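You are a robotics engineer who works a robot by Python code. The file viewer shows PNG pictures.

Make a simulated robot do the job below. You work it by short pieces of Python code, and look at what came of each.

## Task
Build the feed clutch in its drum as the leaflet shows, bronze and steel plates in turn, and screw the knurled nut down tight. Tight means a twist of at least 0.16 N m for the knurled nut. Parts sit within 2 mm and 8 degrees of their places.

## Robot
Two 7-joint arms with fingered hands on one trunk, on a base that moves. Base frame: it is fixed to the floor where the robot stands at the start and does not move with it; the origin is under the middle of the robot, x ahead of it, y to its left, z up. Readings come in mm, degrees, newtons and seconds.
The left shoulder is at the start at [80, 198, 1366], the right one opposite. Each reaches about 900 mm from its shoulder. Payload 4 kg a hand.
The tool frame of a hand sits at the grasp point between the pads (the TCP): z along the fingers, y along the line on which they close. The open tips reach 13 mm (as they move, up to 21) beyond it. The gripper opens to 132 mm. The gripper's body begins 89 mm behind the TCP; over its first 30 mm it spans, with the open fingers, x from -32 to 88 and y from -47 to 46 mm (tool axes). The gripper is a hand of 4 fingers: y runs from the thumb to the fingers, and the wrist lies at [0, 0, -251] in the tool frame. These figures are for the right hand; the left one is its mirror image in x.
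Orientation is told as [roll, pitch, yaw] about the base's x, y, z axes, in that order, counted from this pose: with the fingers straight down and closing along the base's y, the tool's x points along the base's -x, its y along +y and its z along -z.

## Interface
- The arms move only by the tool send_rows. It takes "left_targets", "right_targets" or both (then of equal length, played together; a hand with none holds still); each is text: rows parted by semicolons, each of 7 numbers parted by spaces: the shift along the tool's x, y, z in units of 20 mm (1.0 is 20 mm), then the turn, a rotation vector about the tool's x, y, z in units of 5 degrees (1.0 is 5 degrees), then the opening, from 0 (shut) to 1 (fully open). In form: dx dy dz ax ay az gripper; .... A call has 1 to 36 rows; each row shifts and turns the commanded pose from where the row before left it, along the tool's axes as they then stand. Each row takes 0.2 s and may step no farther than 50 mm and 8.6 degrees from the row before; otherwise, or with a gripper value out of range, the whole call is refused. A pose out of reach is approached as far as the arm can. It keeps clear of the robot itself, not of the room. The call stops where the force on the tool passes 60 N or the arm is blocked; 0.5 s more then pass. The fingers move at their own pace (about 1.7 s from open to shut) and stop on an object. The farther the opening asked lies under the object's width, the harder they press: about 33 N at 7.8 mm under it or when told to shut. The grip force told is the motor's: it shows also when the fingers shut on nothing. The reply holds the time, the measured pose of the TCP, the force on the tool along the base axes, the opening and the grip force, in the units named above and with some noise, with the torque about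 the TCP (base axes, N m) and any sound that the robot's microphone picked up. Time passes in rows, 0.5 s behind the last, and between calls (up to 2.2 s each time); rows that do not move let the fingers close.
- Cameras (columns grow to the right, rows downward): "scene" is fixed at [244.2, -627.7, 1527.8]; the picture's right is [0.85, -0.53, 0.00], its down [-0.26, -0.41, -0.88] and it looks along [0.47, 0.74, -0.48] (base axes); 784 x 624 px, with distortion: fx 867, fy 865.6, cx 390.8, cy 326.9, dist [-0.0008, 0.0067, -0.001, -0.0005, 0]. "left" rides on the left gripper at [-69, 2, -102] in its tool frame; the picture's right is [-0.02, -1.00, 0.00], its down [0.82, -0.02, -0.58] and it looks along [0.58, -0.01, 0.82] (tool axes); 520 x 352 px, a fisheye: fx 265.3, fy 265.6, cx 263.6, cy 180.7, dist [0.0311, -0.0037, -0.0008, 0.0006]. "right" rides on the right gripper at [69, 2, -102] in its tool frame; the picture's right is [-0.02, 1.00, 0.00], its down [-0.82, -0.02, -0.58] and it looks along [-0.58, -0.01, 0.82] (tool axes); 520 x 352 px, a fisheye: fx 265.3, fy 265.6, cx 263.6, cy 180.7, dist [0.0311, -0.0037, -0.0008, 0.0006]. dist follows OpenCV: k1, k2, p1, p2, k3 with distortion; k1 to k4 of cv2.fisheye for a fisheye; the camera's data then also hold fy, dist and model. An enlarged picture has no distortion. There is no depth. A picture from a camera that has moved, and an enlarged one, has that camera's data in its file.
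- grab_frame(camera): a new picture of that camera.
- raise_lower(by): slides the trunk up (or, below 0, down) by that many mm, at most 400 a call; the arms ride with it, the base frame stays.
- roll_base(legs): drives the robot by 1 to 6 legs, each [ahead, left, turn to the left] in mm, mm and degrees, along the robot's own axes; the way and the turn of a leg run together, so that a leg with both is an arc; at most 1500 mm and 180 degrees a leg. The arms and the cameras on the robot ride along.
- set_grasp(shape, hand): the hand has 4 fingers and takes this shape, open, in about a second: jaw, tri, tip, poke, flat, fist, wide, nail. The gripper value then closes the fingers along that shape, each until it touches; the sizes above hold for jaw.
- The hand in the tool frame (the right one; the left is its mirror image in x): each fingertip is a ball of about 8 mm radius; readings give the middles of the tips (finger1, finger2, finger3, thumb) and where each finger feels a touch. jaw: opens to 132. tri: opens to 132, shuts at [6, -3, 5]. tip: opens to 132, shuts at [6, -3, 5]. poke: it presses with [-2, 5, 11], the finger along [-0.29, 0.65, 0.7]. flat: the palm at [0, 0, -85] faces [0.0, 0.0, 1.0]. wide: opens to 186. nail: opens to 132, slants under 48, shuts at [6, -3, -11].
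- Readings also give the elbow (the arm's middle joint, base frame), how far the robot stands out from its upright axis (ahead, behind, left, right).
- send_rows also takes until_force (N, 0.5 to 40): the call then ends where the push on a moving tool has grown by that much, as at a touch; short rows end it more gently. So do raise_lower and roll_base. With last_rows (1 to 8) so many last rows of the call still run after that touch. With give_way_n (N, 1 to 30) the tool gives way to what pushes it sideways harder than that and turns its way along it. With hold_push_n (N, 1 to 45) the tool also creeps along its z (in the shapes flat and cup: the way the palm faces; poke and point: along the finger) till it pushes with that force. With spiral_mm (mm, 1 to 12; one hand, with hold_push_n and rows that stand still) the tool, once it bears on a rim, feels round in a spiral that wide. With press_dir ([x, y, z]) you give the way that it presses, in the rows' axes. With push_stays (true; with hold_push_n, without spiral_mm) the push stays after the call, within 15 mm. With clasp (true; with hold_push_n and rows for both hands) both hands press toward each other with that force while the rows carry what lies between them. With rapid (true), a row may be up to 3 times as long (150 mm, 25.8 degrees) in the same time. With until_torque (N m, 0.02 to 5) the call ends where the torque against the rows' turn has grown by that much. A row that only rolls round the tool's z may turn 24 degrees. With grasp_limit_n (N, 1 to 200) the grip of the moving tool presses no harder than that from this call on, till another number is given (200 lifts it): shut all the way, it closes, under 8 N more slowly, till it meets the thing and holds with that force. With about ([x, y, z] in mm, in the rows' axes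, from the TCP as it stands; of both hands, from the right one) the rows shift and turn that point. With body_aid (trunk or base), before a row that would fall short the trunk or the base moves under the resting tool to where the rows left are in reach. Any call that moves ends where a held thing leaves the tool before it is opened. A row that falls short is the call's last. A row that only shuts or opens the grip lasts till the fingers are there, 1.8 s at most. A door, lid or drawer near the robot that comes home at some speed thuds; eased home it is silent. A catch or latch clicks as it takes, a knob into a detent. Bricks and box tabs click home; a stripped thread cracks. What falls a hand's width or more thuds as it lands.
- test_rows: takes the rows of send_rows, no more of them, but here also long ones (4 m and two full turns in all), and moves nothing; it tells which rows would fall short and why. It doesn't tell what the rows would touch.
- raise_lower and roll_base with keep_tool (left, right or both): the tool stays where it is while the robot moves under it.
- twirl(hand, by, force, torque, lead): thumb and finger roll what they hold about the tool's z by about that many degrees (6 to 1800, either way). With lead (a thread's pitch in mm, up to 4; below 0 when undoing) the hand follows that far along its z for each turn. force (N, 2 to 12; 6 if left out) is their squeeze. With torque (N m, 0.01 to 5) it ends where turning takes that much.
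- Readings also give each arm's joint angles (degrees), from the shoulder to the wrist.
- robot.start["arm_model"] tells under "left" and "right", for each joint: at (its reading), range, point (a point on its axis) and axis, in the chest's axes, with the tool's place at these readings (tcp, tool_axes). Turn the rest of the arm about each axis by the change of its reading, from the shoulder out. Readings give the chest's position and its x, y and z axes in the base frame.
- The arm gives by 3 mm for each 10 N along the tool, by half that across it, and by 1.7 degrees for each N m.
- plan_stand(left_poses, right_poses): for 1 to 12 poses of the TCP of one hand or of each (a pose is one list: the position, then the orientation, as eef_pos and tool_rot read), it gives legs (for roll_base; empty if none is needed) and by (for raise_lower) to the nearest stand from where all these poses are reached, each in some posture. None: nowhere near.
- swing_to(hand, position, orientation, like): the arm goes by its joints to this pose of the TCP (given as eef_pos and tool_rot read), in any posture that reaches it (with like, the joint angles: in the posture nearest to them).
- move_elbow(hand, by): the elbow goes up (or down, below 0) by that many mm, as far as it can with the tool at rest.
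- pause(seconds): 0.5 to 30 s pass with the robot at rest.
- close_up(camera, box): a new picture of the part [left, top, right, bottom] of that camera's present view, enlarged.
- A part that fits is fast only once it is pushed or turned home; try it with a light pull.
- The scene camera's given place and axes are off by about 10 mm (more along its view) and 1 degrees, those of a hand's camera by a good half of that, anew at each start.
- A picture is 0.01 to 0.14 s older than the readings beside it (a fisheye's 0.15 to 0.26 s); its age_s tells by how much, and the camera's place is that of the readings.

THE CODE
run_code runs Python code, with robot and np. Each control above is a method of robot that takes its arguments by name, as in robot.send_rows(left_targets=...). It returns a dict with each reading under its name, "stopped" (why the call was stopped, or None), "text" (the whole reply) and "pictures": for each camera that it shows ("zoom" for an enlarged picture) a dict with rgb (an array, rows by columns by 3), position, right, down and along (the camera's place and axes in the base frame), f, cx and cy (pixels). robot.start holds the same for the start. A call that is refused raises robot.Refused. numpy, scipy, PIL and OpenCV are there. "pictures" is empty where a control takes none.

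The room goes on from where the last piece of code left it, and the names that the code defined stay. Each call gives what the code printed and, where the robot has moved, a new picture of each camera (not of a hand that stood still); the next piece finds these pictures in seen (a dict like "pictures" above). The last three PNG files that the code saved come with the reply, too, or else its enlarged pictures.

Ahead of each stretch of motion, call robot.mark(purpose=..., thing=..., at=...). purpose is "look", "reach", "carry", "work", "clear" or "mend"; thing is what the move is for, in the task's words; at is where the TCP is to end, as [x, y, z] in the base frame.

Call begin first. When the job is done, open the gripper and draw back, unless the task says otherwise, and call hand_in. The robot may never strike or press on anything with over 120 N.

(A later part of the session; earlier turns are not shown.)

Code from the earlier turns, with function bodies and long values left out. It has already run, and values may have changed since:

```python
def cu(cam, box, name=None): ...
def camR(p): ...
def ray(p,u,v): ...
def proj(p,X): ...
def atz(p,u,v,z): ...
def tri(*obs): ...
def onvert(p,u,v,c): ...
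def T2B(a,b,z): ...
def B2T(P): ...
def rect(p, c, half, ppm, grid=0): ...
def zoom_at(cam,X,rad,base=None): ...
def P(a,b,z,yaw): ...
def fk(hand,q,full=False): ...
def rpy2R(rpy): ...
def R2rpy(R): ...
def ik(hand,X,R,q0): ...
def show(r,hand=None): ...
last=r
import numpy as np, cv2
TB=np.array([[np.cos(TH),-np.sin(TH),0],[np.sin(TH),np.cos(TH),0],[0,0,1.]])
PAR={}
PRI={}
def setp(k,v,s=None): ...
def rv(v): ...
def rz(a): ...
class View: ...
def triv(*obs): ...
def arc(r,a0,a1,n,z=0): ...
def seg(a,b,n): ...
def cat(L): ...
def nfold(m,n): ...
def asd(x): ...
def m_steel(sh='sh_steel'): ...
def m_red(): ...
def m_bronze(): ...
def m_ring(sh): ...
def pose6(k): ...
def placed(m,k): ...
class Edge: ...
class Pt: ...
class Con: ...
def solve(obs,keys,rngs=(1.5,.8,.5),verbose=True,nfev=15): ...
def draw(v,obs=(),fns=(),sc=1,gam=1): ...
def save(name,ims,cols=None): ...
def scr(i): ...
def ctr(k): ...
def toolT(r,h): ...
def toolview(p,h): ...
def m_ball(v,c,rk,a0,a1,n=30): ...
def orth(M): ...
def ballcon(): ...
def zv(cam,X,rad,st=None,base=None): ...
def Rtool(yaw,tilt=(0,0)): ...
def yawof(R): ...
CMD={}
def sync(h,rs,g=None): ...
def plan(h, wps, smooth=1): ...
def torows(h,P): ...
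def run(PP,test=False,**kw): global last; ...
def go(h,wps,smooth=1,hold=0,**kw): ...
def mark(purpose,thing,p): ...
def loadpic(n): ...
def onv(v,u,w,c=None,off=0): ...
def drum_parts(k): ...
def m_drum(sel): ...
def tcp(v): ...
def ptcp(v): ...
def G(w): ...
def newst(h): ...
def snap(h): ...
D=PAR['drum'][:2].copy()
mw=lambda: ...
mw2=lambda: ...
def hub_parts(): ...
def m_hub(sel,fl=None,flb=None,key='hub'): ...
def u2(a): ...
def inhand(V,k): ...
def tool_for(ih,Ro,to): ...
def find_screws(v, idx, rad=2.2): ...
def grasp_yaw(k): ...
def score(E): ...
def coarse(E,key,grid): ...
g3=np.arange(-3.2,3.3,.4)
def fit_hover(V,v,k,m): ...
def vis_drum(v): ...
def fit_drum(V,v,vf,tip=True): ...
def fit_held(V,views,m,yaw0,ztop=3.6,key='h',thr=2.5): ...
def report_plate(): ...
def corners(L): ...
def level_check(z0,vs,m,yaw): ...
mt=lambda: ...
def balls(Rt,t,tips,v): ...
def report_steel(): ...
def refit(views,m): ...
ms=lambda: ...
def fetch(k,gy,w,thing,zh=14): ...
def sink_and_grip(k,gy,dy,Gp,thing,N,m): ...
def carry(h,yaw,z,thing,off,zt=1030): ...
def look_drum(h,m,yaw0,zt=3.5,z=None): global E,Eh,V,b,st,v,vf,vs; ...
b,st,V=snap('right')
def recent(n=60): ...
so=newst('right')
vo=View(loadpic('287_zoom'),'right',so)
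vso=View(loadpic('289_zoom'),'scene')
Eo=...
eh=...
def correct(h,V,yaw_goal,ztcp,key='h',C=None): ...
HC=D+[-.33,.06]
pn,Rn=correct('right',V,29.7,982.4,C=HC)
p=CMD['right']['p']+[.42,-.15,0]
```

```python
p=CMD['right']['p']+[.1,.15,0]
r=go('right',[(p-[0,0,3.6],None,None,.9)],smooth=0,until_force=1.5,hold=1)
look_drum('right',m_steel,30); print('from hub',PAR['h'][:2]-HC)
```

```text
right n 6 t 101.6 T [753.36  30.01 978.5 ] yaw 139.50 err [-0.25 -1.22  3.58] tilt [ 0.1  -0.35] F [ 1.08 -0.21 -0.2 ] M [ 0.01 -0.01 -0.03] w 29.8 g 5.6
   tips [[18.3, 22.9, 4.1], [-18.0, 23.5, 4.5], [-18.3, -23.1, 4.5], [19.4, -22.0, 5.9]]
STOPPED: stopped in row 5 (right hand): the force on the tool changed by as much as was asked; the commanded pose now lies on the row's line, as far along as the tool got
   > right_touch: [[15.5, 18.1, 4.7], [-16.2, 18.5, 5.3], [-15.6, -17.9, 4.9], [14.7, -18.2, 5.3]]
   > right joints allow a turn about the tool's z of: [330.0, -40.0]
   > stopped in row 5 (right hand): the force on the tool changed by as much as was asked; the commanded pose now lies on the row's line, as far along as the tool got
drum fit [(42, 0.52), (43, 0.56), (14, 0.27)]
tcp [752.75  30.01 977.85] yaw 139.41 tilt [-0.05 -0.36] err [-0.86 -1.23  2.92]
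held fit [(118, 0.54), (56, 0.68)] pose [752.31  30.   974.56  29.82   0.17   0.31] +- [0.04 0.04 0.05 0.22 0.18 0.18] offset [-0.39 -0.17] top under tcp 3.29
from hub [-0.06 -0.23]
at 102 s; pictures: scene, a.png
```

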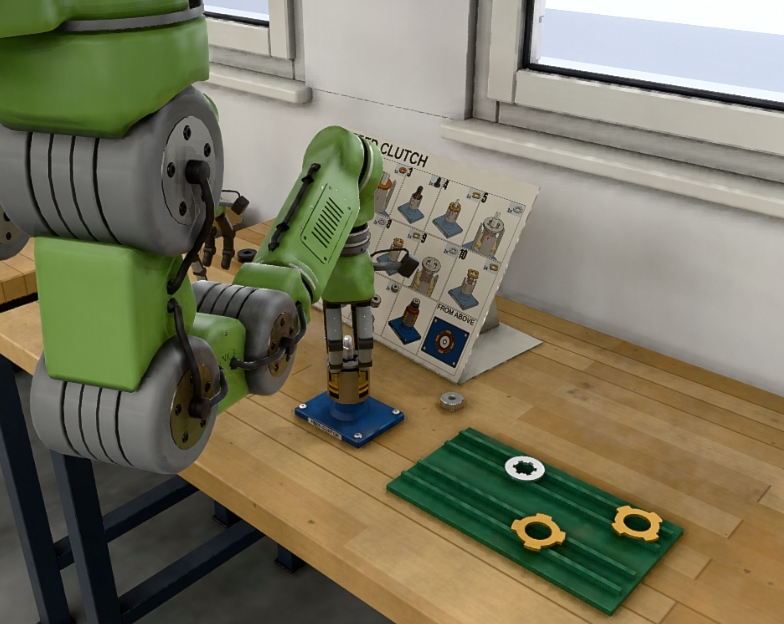

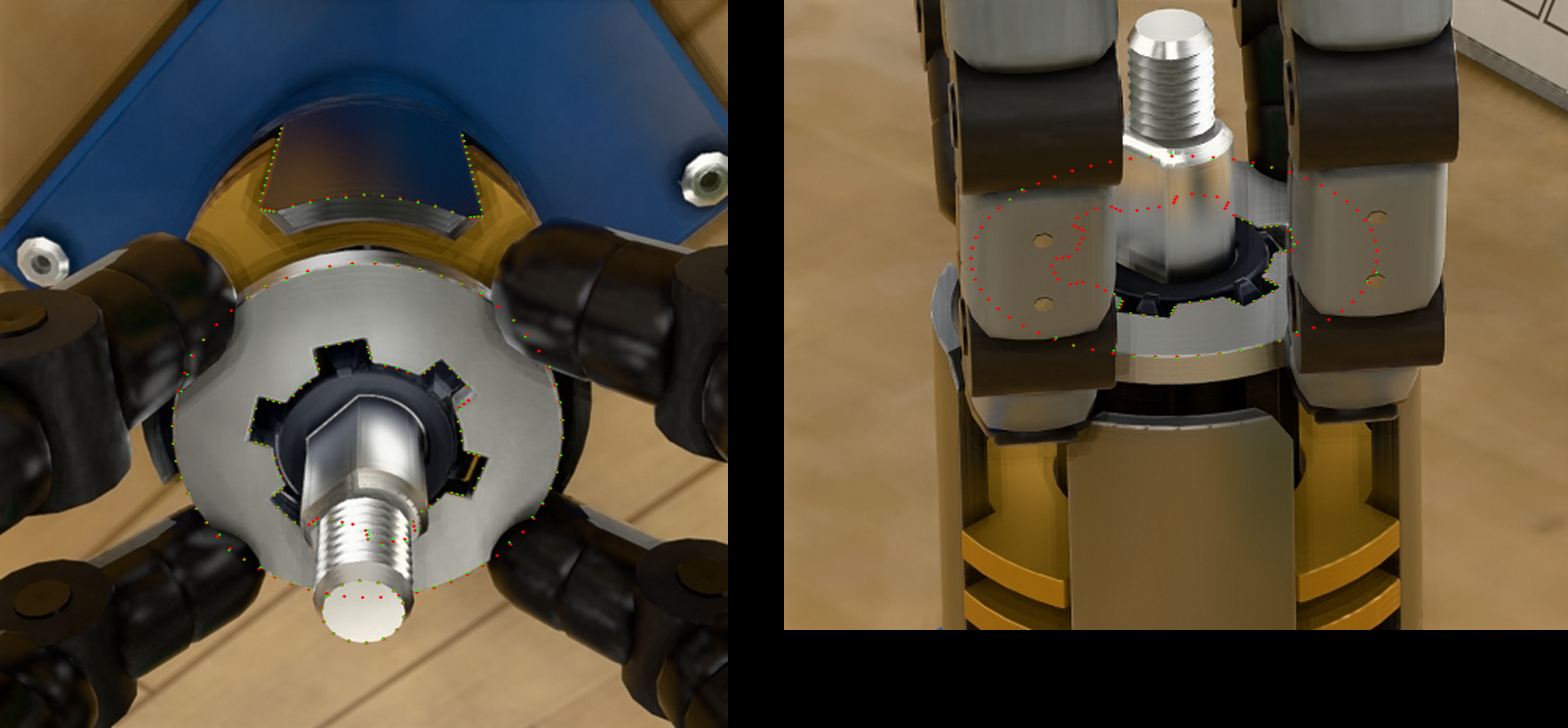

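```python
CMD['right']['p'][2]=976.3
p=CMD['right']['p']; y0=yawof(CMD['right']['R'])
r=go('right',[(p+[0,.1,-1.8],y0-3.3,None,.45)],smooth=0,until_force=2.5,hold=1)
look_drum('right',m_steel,27); print('from hub',PAR['h'][:2]-HC)
```

```text
right n 6 t 103.0 T [753.37  31.15 976.7 ] yaw 136.20 err [-0.24 -0.18  2.2 ] tilt [0. 0.] F [0.5 1.  1.6] M [-0.03 -0.    0.04] w 30.9 g 4.9
   tips [[18.5, 21.9, 4.7], [-18.0, 23.5, 4.5], [-18.3, -23.1, 4.5], [18.1, -21.9, 5.7]]
   > right_touch: [[14.9, 18.3, 5.3], [-15.4, 17.9, 5.3], [-15.4, -18.3, 4.5], [14.8, -18.2, 4.5]]
   > right joints allow a turn about the tool's z of: [330.0, -40.0]
drum fit [(42, 0.44), (40, 0.77), (14, 0.28)]
tcp [752.76  29.94 976.43] yaw 136.29 tilt [ 0.07 -0.01] err [-0.85 -1.39  1.93]
held fit [(125, 0.69), (54, 0.57)] pose [752.27  30.15 972.83  28.1    0.33   0.14] +- [0.04 0.04 0.05 0.2  0.17 0.18] offset [-0.43 -0.02] top under tcp 3.60
from hub [-0.1  -0.08]
at 103 s; pictures: scene, right, a.png
```

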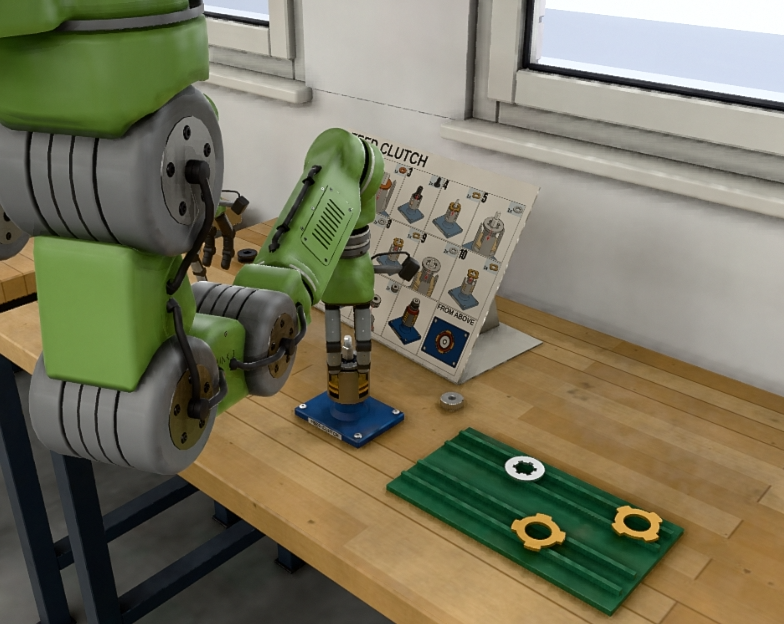

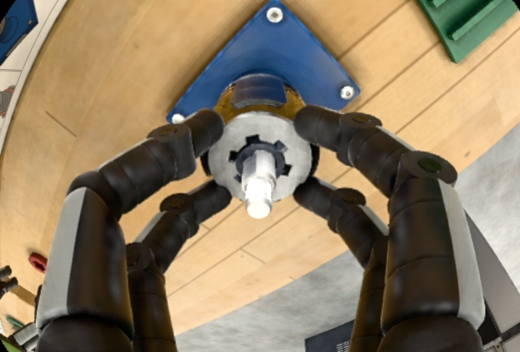

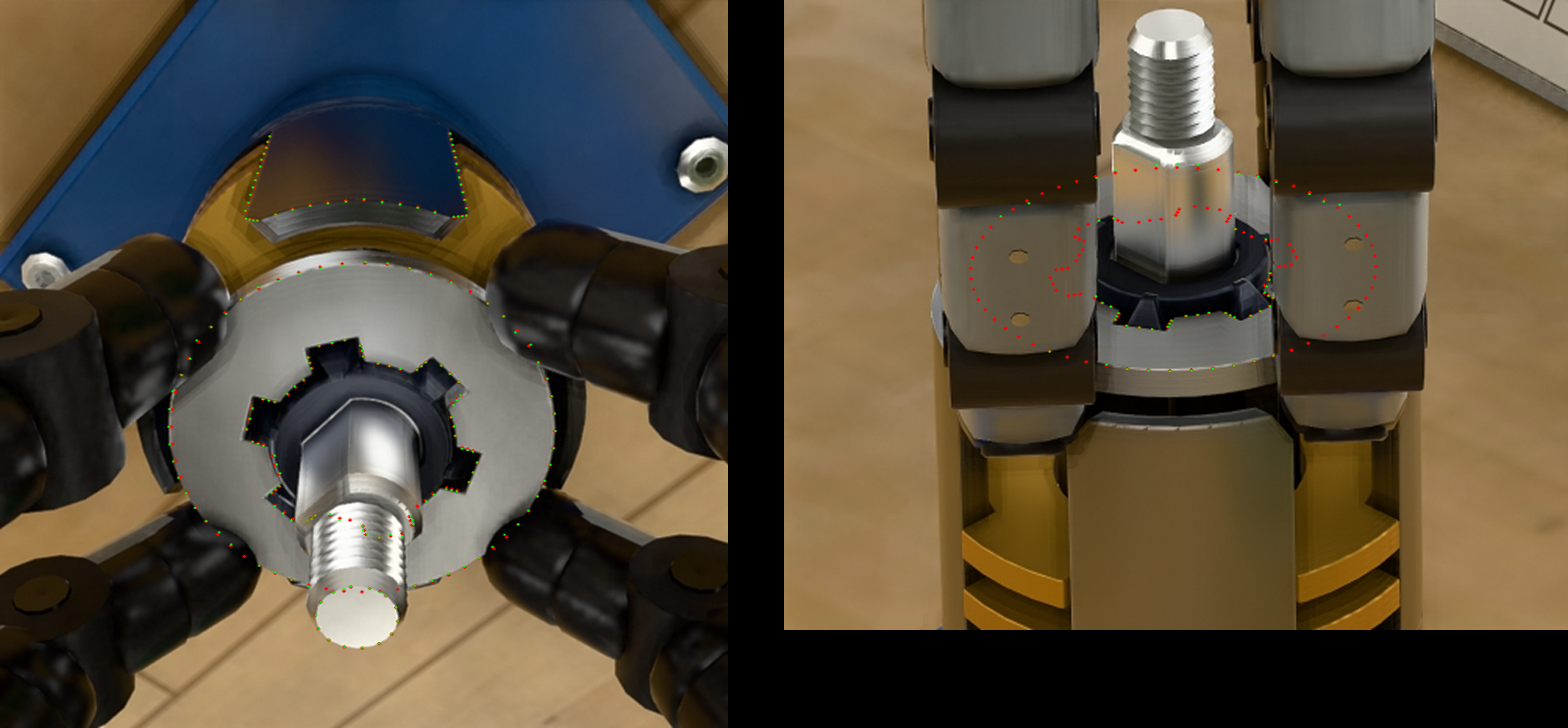

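```python
mark('clear','steel plate',np.r_[D,976.4])
r=go('right',[(None,None,G(46),1)],smooth=0)
b,st,V=snap('right'); v=zv('right',np.r_[D,958],45,st,b); vs=zv('scene',np.r_[D,955],45)
e=level_check(949.9,vs,ms,0)
save('a.png',[draw(v,sc=1.2),draw(vs,[e])])
```

```text
right n 1 t 104.2 T [753.04  30.72 976.5 ] yaw 136.20 err [-0.57 -0.61  2.  ] tilt [-0.07 -0.07] F [-0.29  0.81  0.1 ] M [ 0.03 -0.01  0.  ] w 46.1 g 0.0
   tips [[18.0, 30.0, 4.3], [-17.7, 31.8, 5.5], [-18.4, -30.4, 5.2], [19.0, -31.2, 5.4]]
   > left_mean force: [0.0, -0.23, 0.09]
   > right_mean force: [0.11, 0.7, 0.23]
   > right joints allow a turn about the tool's z of: [330.0, -40.0]
top plate [752.63  30.24 950.07   0.     0.42  -0.78] 31
at 104 s; pictures: scene, right, a.png
```

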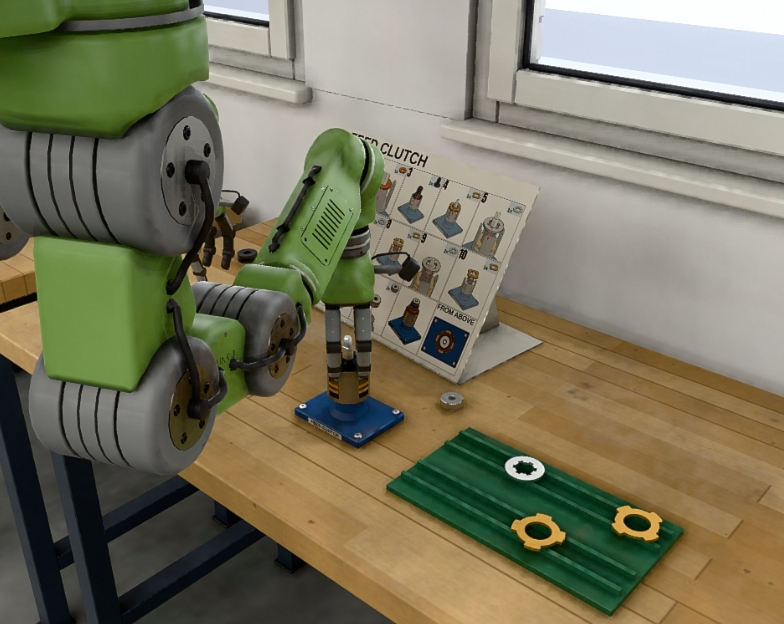

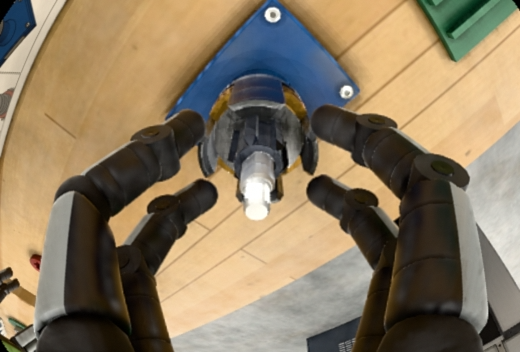

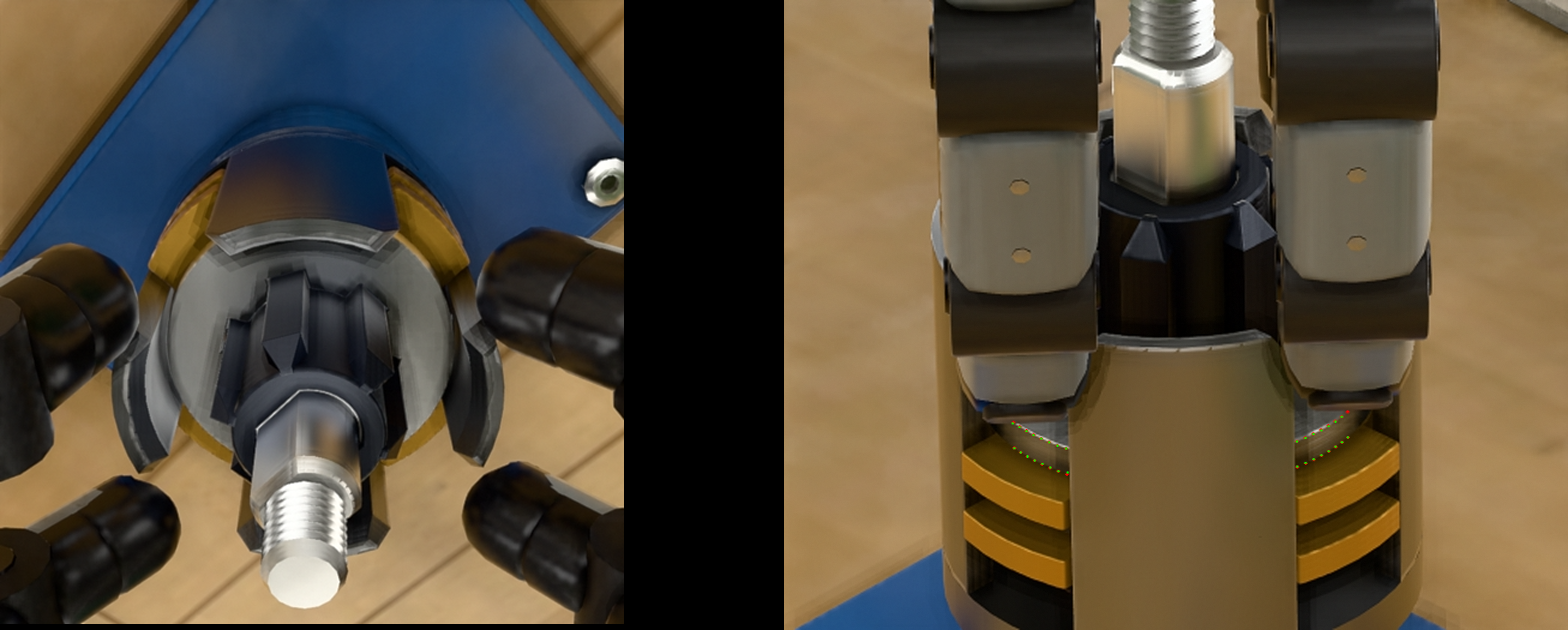

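```python
def fit_hub(V,v,vs,sel,sels):
    Eo=[Edge(v,m_drum(vis_drum(v)),thr=2.5),Edge(v,m_drum({'tip':(-180,180)}),thr=2.5,sig=1),Edge(v,m_drum({0:'top',2:'top'}),thr=2.5)]
    coarse(Eo,V.st,{0:g3,1:g3}); _=solve(Eo,[V.st],rngs=(.8,.5,.35),verbose=False)
    PAR['hub']=np.array([D[0],D[1],974.7,-.5]); PRI['hub']=(PAR['hub'].copy(),np.array([.4,.4,1,5]))
    eh=[Edge(v,m_hub(sel),thr=1.2,mask=lambda uv,X:X[:,2]>959),Edge(vs,m_hub(sels),thr=1.2,mask=lambda uv,X:X[:,2]>962)]
    _=solve(eh,['hub'],rngs=(.7,.5,.35)); print('hub offset',PAR['hub'][:2]-D); return eh
eh=fit_hub(V,v,vs,'a5 b5 c5 a4 b4 c4 c0 r4 r5 r3 r0','a3 b3 c3 r3 r2')
k='B4'; gy=106.5; Gp=np.r_[PAR[k][:2],903.8]
p=CMD['right']['p']; y0=yawof(CMD['right']['R']); d=Gp[:2]-D; u=d/np.linalg.norm(d)
wp=[(np.r_[p[:2],1012],None,None,20),(np.r_[D+u*8,1031],None,None,20),(np.r_[D+u*65,1024],y0+(gy-y0)*.3,G(55),34),(Gp+np.r_[-u*14,48],gy,None,44),(Gp,gy,None,14)]
go('right',wp,test=True)
q=np.array(last['right_joint angles']); ch=np.array(last['chest position']); CA=np.array(last['chest axes'])
qq,err=ik('right',CA@(TB@Gp-ch),CA@TB@Rtool(gy),q); print(q,qq.round(0),err)
```

```text
hub [752.42  29.95 975.17  -0.77] +- [0.07 0.07 0.08 0.42]
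res [(40, 0.54), (15, 0.88)]
hub offset [-0.28 -0.22]
19 rows: every row is in reach
right fingertips at the last pose, as now bent (base frame): [[850.0, -168.0, 902.0], [831.0, -138.0, 902.0], [883.0, -104.0, 902.0], [903.0, -135.0, 902.0]]
[ -25.4   -8.    72.8   45.3   55.5 -142.  -145.8] [  25.   16.   28.   62.   50. -134. -172.] 0.010906661012819034
at 104 s; pictures: scene
```

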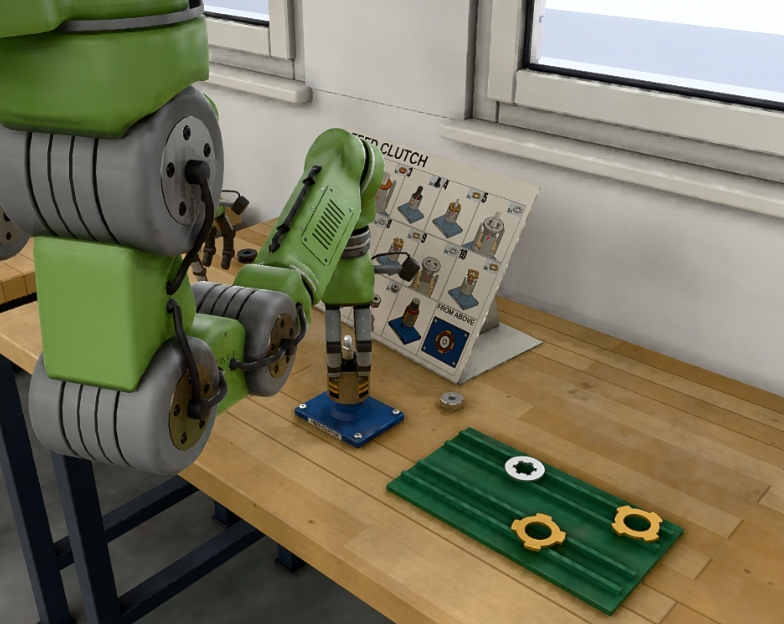

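```python
Gp,V,v=fetch(k,gy,55,'bronze plate'); print(last['right_joint angles'])
e,dy=fit_hover(V,v,k,m_bronze); save('b.png',draw(v,[e],sc=1.0))
assert np.median(abs(e.res()))*e.sig<.5 and len(e.idx)>100 and np.abs(PAR[V.st][:3]).max()<3.2 and abs(dy)<1
r=sink_and_grip(k,gy,dy,Gp,'bronze plate',7,m_bronze)
b,st,V=snap('right'); v=zv('right',PAR[k][:3],45,st,b); save('a.png',draw(v,sc=1.0))
```

```text
right n 20 t 108.2 T [ 797.31 -371.77  918.8 ] yaw 106.80 err [ 1.24 -3.02  2.6 ] tilt [0.04 0.22] F [-0.66 -0.12  0.4 ] M [-0.   -0.04  0.02] w 55.4 g 0.1
   tips [[18.2, 35.1, 5.2], [-17.9, 36.2, 5.1], [-18.2, -35.1, 5.1], [19.6, -35.4, 5.2]]
   > left_mean force: [-0.08, 0.1, 0.2]
   > right_mean force: [-0.25, 0.0, 0.31]
   > right joints allow a turn about the tool's z of: [360.0, 0.0]
chest [252.7, 113.8, 1359.4]
[25.2, 11.1, 43.4, 50.6, 49.1, -132.7, -173.5]
edges 119 median px 0.17635901138240073
tcp [ 795.71 -370.12  918.1 ] yaw 106.66 tilt [-0.05  0.23] err [-0.36 -1.37  1.9 ]
part in tool [-1.46  1.05 18.04]
right n 4 t 109.4 T [ 796.88 -368.94  905.3 ] yaw 106.80 err [ 2.25 -1.35  3.4 ] tilt [0.07 0.12] F [-0.52 -0.37 -0.8 ] M [-0.    0.02  0.03] w 55.4 g 0.1
   tips [[18.2, 35.1, 5.2], [-17.9, 36.2, 5.1], [-18.2, -35.1, 5.1], [19.6, -35.4, 5.2]]
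   > right joints allow a turn about the tool's z of: [360.0, 0.0]
edges 118 median px 0.17144114624698675
tcp [ 794.33 -368.9   904.27] yaw 106.65 tilt [0.02 0.2 ] err [-0.3  -1.31  2.38]
part in tool [0.05 0.08 4.2 ]
left to correct [-0.06 -0.06 -0.47]
right n 1 t 110.7 T [ 796.9  -368.84  905.5 ] yaw 106.60 err [ 2.27 -1.26  3.6 ] tilt [0.16 0.15] F [0.32 0.01 0.5 ] M [ 0.02 -0.02 -0.06] w 43.1 g 7.4
   tips [[18.2, 29.9, 5.4], [-18.2, 29.1, 5.4], [-18.4, -29.2, 5.2], [19.0, -28.7, 4.5]]
   > left_mean force: [0.05, -0.02, -0.07]
   > right_mean force: [0.36, -0.02, 0.3]
   > right_touch: [[15.5, 24.7, 6.0], [-15.2, 24.0, 4.8], [-16.9, -25.2, 6.3], [15.5, -23.9, 5.0]]
   > right joints allow a turn about the tool's z of: [360.0, 0.0]
at 111 s; pictures: scene, right, b.png, a.png
```

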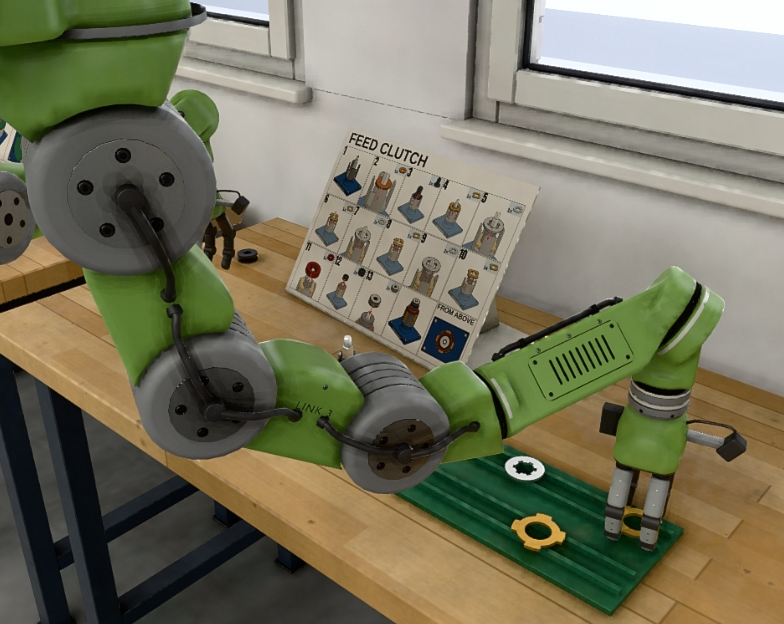

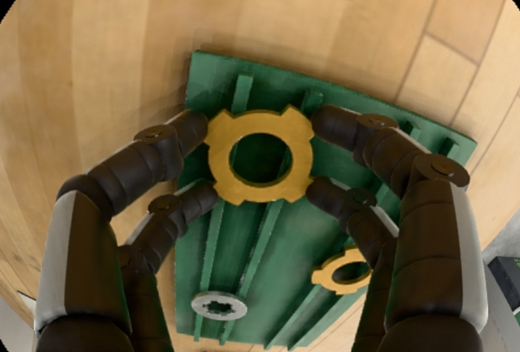

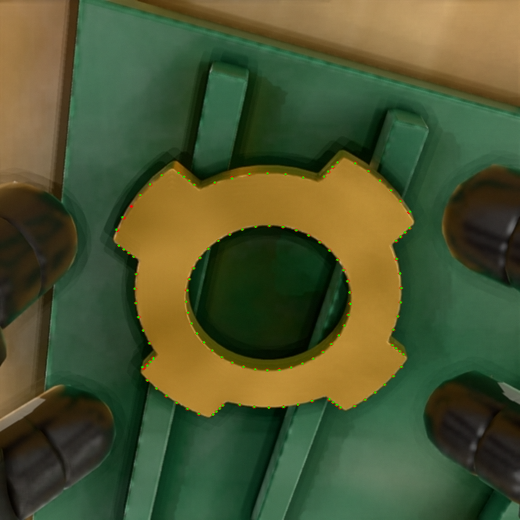

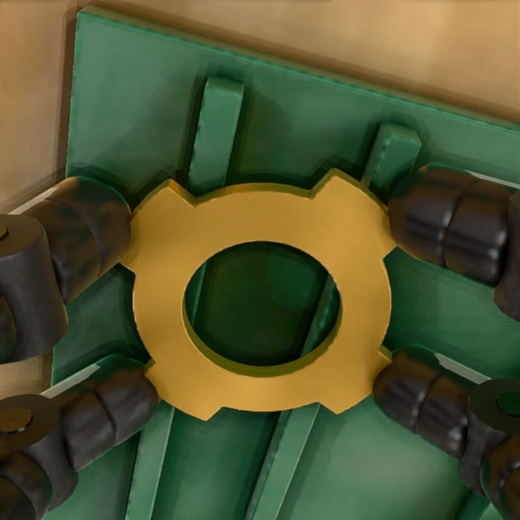

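```python
def carry(h,yaw,z,thing,off,zt=1030,f0=0):
    p0=CMD[h]['p']; y0=yawof(CMD[h]['R']); d=D-p0[:2]; L=np.linalg.norm(d); u=d/L; off=np.array(off)
    w=[(p0+[0,0,3],None,None,3),(p0+[0,0,12],None,None,9),(p0+np.r_[u*12,45],y0+(yaw-y0)*f0,None,30),(np.r_[D-u*75,zt-6],y0+(yaw-y0)*.8,None,46),(np.r_[D-u*8,zt]-off,yaw,None,34),(np.r_[D,zt-8]-off,yaw,None,12),(np.r_[D,z]-off,yaw,None,12)]
    mark('carry',thing,np.r_[D,z]); return go(h,w,hold=2)
HC=D+[-.2,-.1]
r=carry('right',134,987,'bronze plate',[-.9,-.8,1.2])
look_drum('right',m_bronze,0)
```

```text
right n 21 t 115.0 T [752.27  29.49 988.2 ] yaw 134.10 err [-1.33 -1.48  2.4 ] tilt [ 0.14 -0.14] F [ 0.01 -0.32  0.9 ] M [-0.02  0.01  0.  ] w 42.7 g 7.7
   tips [[18.2, 29.9, 5.4], [-18.2, 29.1, 5.4], [-18.4, -29.2, 5.2], [19.0, -28.7, 4.5]]
   > left_mean force: [-0.43, -0.32, 0.24]
   > right_mean force: [0.26, 0.38, -0.41]
   > right_touch: [[15.2, 25.5, 6.1], [-15.1, 23.7, 5.2], [-14.5, -23.8, 4.5], [16.0, -23.7, 4.9]]
   > right joints allow a turn about the tool's z of: [320.0, -40.0]
drum fit [(41, 0.46), (33, 0.57), (12, 0.3)]
tcp [752.83  29.42 987.11] yaw 133.97 tilt [ 0.13 -0.17] err [-0.77 -1.56  1.31]
held fit [(111, 0.45), (48, 0.77)] pose [752.73  28.93 983.52   0.18  -0.5   -0.53] +- [0.04 0.05 0.04 0.13 0.13 0.14] offset [ 0.03 -1.24] top under tcp 3.58
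at 115 s; pictures: scene, right, a.png
```

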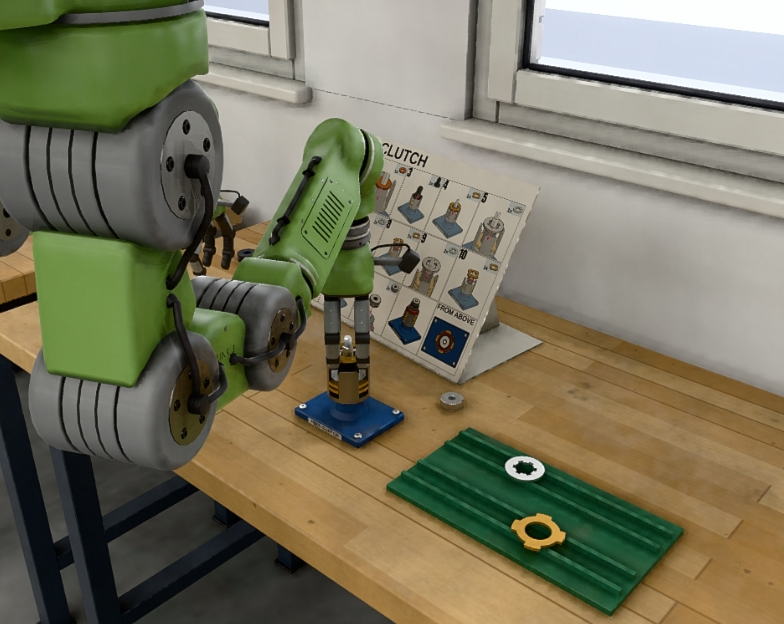

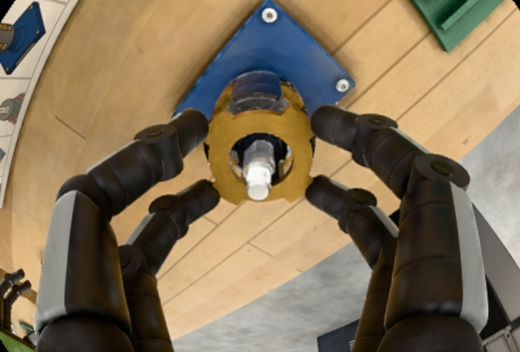

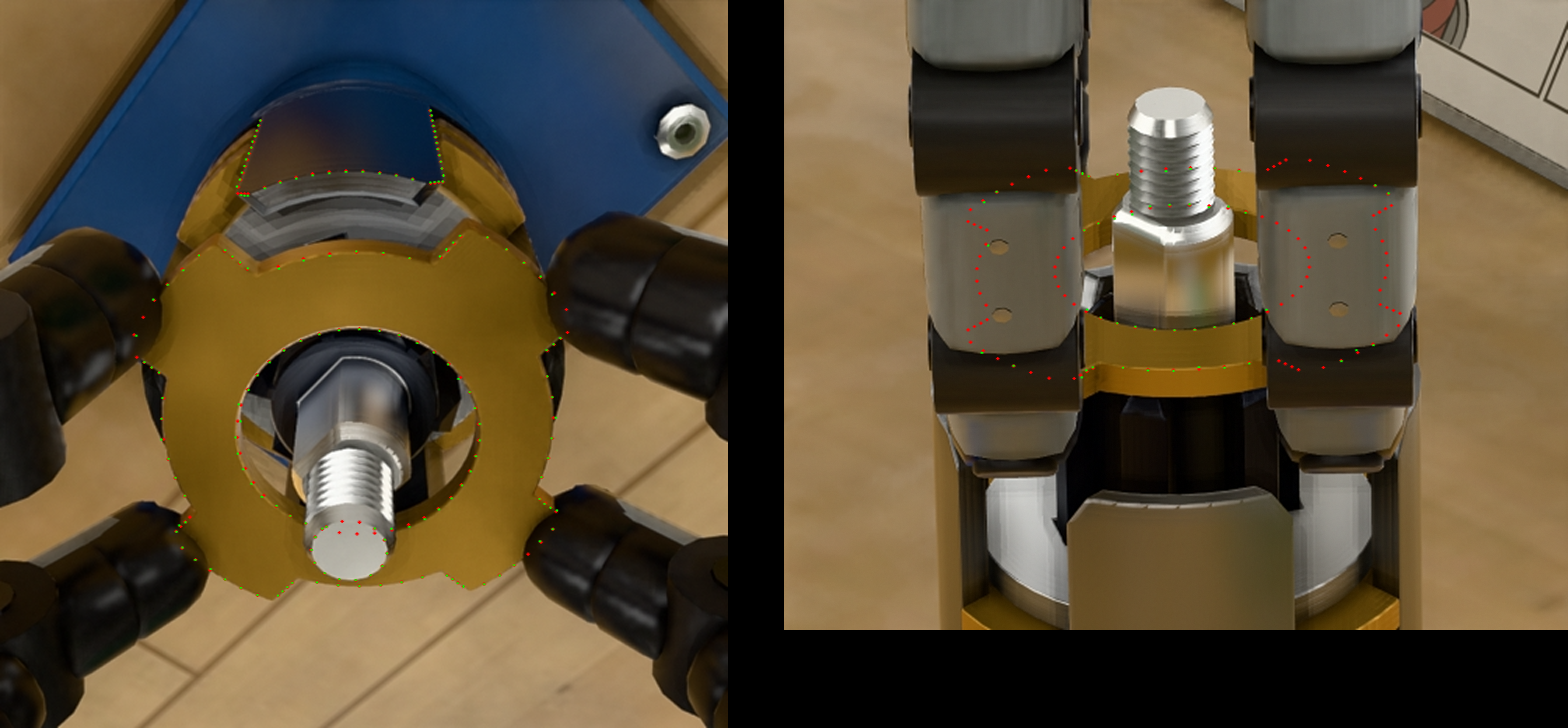

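```python
def enter_bronze():
    pn,Rn=correct('right',V,-.2,980.3,C=HC)
    mark('carry','bronze plate',np.r_[HC,975.3])
    r=go('right',[(pn+[0,0,3],Rn,None,4),(pn,None,None,1.5)],smooth=0,until_force=2,hold=1); assert not r['stopped']
    look_drum('right',m_bronze,0); d=PAR['h'][:2]-HC; print('from hub',d)
    assert np.abs(d).max()<1.2 and np.abs(PAR['h'][4:]).max()<2 and abs(PAR['h'][3]+.2)<1
    p=CMD['right']['p']-np.r_[d*.75,0]; dz=tcp(V)[1][2]-975.2
    r=go('right',[(p-[0,0,1],None,None,1.5),(p-[0,0,dz],None,None,1.1)],smooth=0,until_force=2,hold=1)
    look_drum('right',m_bronze,0); print('from hub',PAR['h'][:2]-HC); return r
r=enter_bronze()
```

```text
right n 4 t 116.0 T [753.98  32.54 980.4 ] yaw 134.10 err [0.6  0.42 1.41] tilt [ 0.21 -0.22] F [ 0.48  0.59 -1.3 ] M [-0.01  0.    0.  ] w 42.7 g 7.4
   tips [[18.2, 29.9, 5.4], [-18.2, 29.1, 5.4], [-18.4, -29.2, 5.2], [19.0, -28.7, 4.5]]
   > right_touch: [[15.7, 25.6, 5.1], [-14.9, 23.9, 4.1], [-15.7, -23.4, 4.9], [16.1, -24.3, 4.9]]
   > right joints allow a turn about the tool's z of: [320.0, -40.0]
drum fit [(42, 0.44), (36, 0.64), (12, 0.2)]
tcp [752.3   30.5  980.63] yaw 133.98 tilt [ 0.14 -0.12] err [-1.07 -1.62  1.64]
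held fit [(108, 0.41), (39, 0.69)] pose [752.09  30.16 976.76   0.27  -0.12  -0.02] +- [0.04 0.05 0.05 0.12 0.15 0.15] offset [-0.6  -0.01] top under tcp 3.87
from hub [-0.4   0.09]
right n 7 t 117.7 T [754.75  32.32 974.7 ] yaw 134.10 err [1.07 0.27 1.14] tilt [ 0.14 -0.14] F [-0.8  -1.33  0.2 ] M [ 0.01 -0.03 -0.04] w 42.7 g 7.3
   tips [[18.2, 29.9, 5.4], [-18.2, 29.1, 5.4], [-18.4, -29.2, 5.2], [19.0, -28.7, 4.5]]
   > right_touch: [[15.1, 25.0, 5.5], [-15.3, 23.9, 5.0], [-15.4, -23.6, 4.6], [15.6, -23.7, 5.2]]
   > right joints allow a turn about the tool's z of: [320.0, -40.0]
drum fit [(41, 0.56), (26, 0.64), (13, 0.25)]
tcp [752.89  30.9  975.11] yaw 133.87 tilt [ 0.17 -0.13] err [-0.79 -1.15  1.55]
held fit [(104, 0.29), (34, 0.49)] pose [752.71  30.36 971.62   0.25  -0.36  -0.37] +- [0.04 0.05 0.05 0.12 0.14 0.17] offset [0.01 0.19] top under tcp 3.49
from hub [0.21 0.29]
at 118 s; pictures: scene, right, a.png
```

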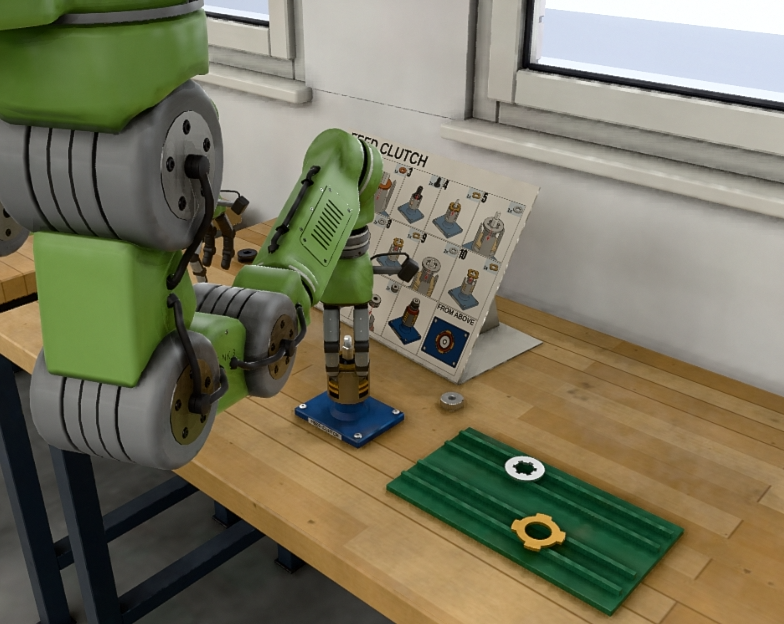

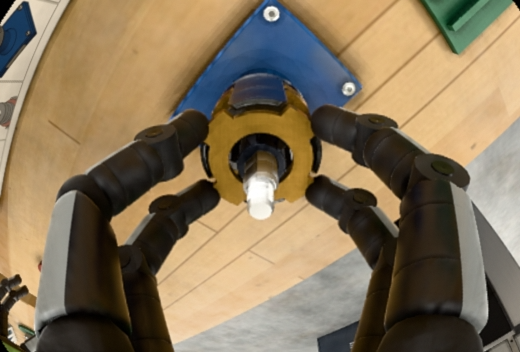

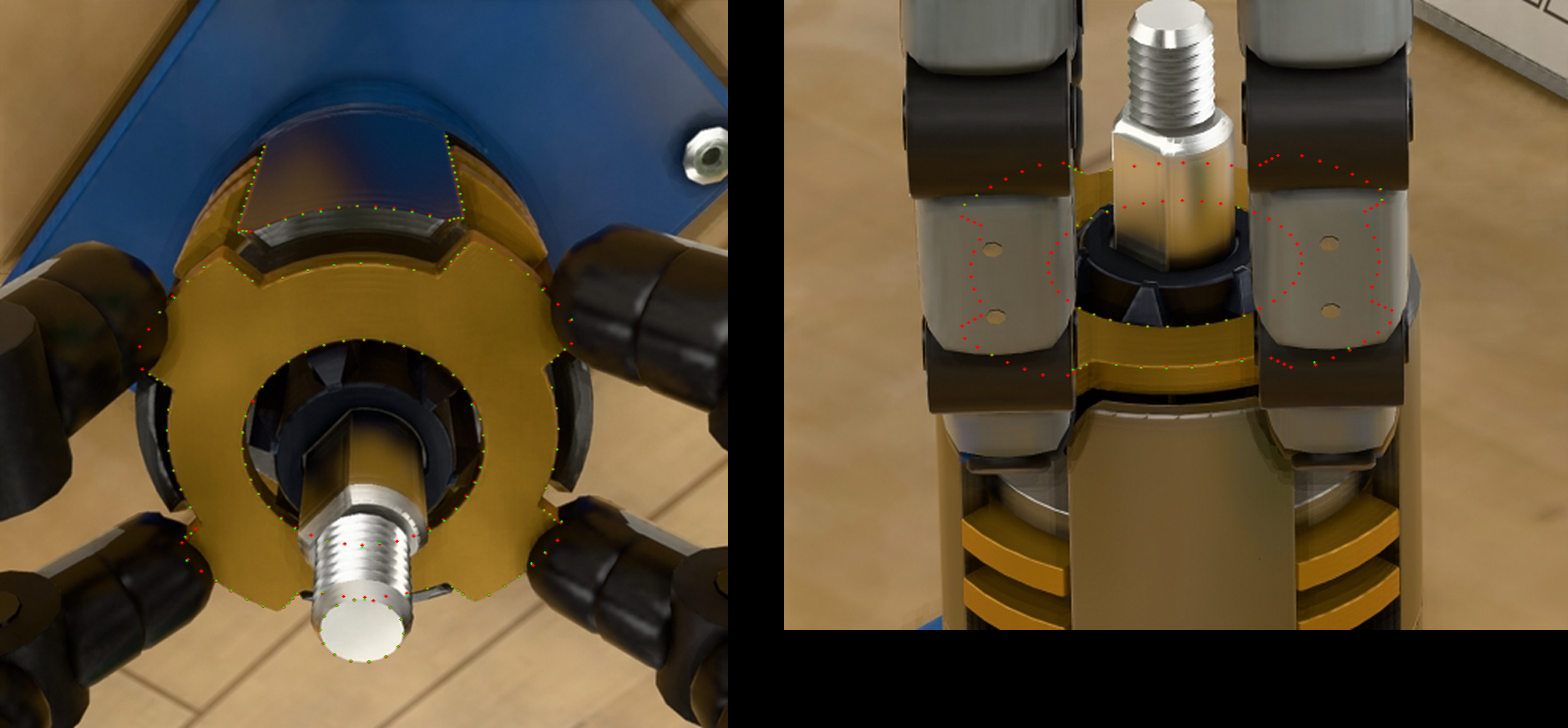

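```python
mark('clear','bronze plate',np.r_[D,975.2])
r=go('right',[(None,None,G(55),1)],smooth=0)
b,st,V=snap('right'); v=zv('right',np.r_[D,960],45,st,b); vs=zv('scene',np.r_[D,957],45)
e=level_check(954,vs,mt,0)
eh=fit_hub(V,v,vs,'a5 b5 c5 a4 b4 c4 c0 r4 r5 r3 r0','a3 b3 c3 r3 r2')
save('a.png',[draw(v,eh,sc=1.2,gam=.7),draw(vs,[e]+eh)])
```

```text
right n 1 t 119.0 T [753.3  32.  975.1] yaw 134.10 err [-0.37 -0.05  1.54] tilt [ 0.14 -0.14] F [ 0.1  -0.76 -0.6 ] M [-0.01 -0.02 -0.01] w 54.5 g 0.2
   tips [[18.0, 35.1, 5.0], [-17.4, 35.5, 4.3], [-18.5, -35.1, 4.5], [19.2, -35.0, 4.9]]
   > left_mean force: [0.21, -0.01, 0.1]
   > right_mean force: [0.09, -0.09, -0.21]
   > right joints allow a turn about the tool's z of: [320.0, -40.0]
top plate [752.66  30.22 953.96   0.    -0.04  -0.18] 30
hub [752.45  30.28 974.59  -0.87] +- [0.07 0.06 0.08 0.39]
res [(40, 0.28), (14, 0.82)]
hub offset [-0.25  0.1 ]
at 119 s; pictures: scene, right, a.png
```

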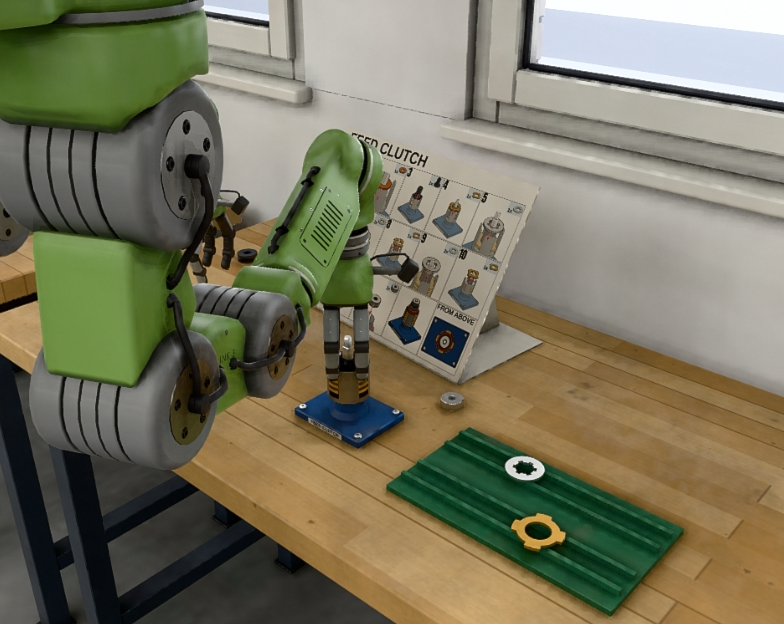

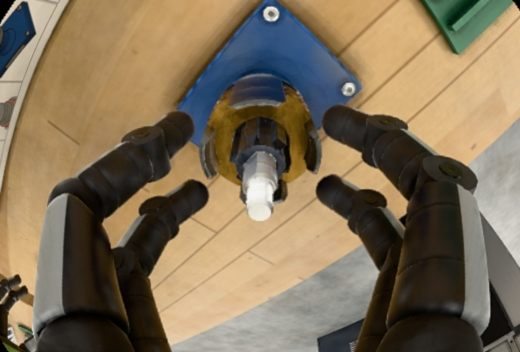

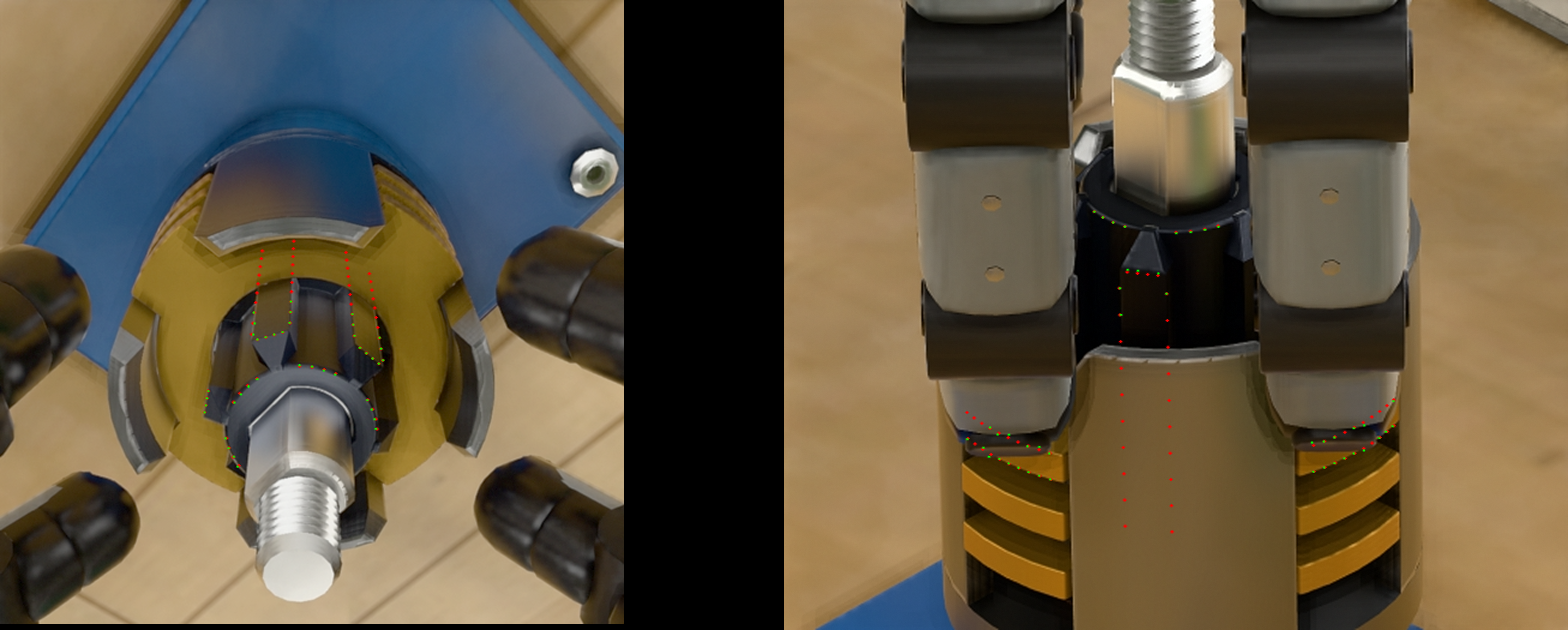

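```python
HC=D+[-.25,.08]
k='S2'; gy=41.2
Gp,V,v=fetch(k,gy,40,'steel plate',zh=11)
e,dy=fit_hover(V,v,k,m_steel); save('b.png',draw(v,[e],sc=1.0))
assert np.median(abs(e.res()))*e.sig<.5 and len(e.idx)>100 and np.abs(PAR[V.st][:3]).max()<3.2 and abs(dy)<1
r=sink_and_grip(k,gy,dy,Gp,'steel plate',7,m_steel)
b,st,V=snap('right'); v=zv('right',PAR[k][:3],45,st,b); save('a.png',draw(v,sc=1.0))
```

```text
right n 22 t 123.5 T [ 797.26 -222.47  915.7 ] yaw 41.40 err [ 1.17 -1.03  2.5 ] tilt [0.01 0.14] F [-0.55  0.26 -0.2 ] M [ 0.   -0.02  0.02] w 39.1 g 0.0
   tips [[18.6, 27.7, 5.1], [-18.3, 28.4, 4.7], [-17.8, -27.9, 5.2], [19.2, -28.5, 5.8]]
   > left_mean force: [0.0, -0.32, 0.05]
   > right_mean force: [0.17, -0.07, -0.39]
   > right joints allow a turn about the tool's z of: [270.0, -80.0]
chest [251.5, 114.9, 1367.3]
edges 132 median px 0.14706696689312387
tcp [ 795.34 -222.3   915.55] yaw 41.30 tilt [0.09 0.11] err [-0.75 -0.85  2.35]
part in tool [ 0.4   1.18 15.36]
right n 3 t 124.6 T [ 796.1  -221.83  904.  ] yaw 41.10 err [ 1.05 -1.03  2.55] tilt [-0.07  0.08] F [-0.58  0.17  1.3 ] M [-0.02 -0.02 -0.15] w 39.0 g 0.0
   tips [[18.6, 27.7, 5.1], [-17.8, 25.6, 5.1], [-17.8, -27.9, 5.2], [19.2, -27.7, 4.8]]
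   > right_touch: [-, [-13.4, 34.0, 8.2], -, [13.7, -34.6, 7.9]]
   > right joints allow a turn about the tool's z of: [280.0, -80.0]
edges 132 median px 0.15476745693079969
tcp [ 794.13 -221.42  903.48] yaw 41.20 tilt [0.05 0.13] err [-0.91 -0.63  2.03]
part in tool [ 0.03 -0.28  3.28]
left to correct [ 0.16 -0.22  0.32]
right n 1 t 125.3 T [ 796.  -221.8  903.7] yaw 41.50 err [ 0.96 -1.    2.25] tilt [0.07 0.07] F [ 0.34  0.11 -0.5 ] M [ 0.03  0.   -0.01] w 31.1 g 5.2
   tips [[17.9, 24.0, 5.6], [-17.5, 24.0, 5.0], [-17.7, -24.3, 4.7], [18.0, -22.5, 4.8]]
   > left_mean force: [-0.17, -0.01, -0.06]
   > right_mean force: [-0.18, -0.16, 0.06]
   > right_touch: [[13.9, 18.4, 5.3], [-14.5, 18.6, 5.3], [-13.7, -17.5, 5.8], [14.3, -18.6, 4.4]]
   > right joints allow a turn about the tool's z of: [280.0, -80.0]
at 125 s; pictures: scene, right, b.png, a.png
```

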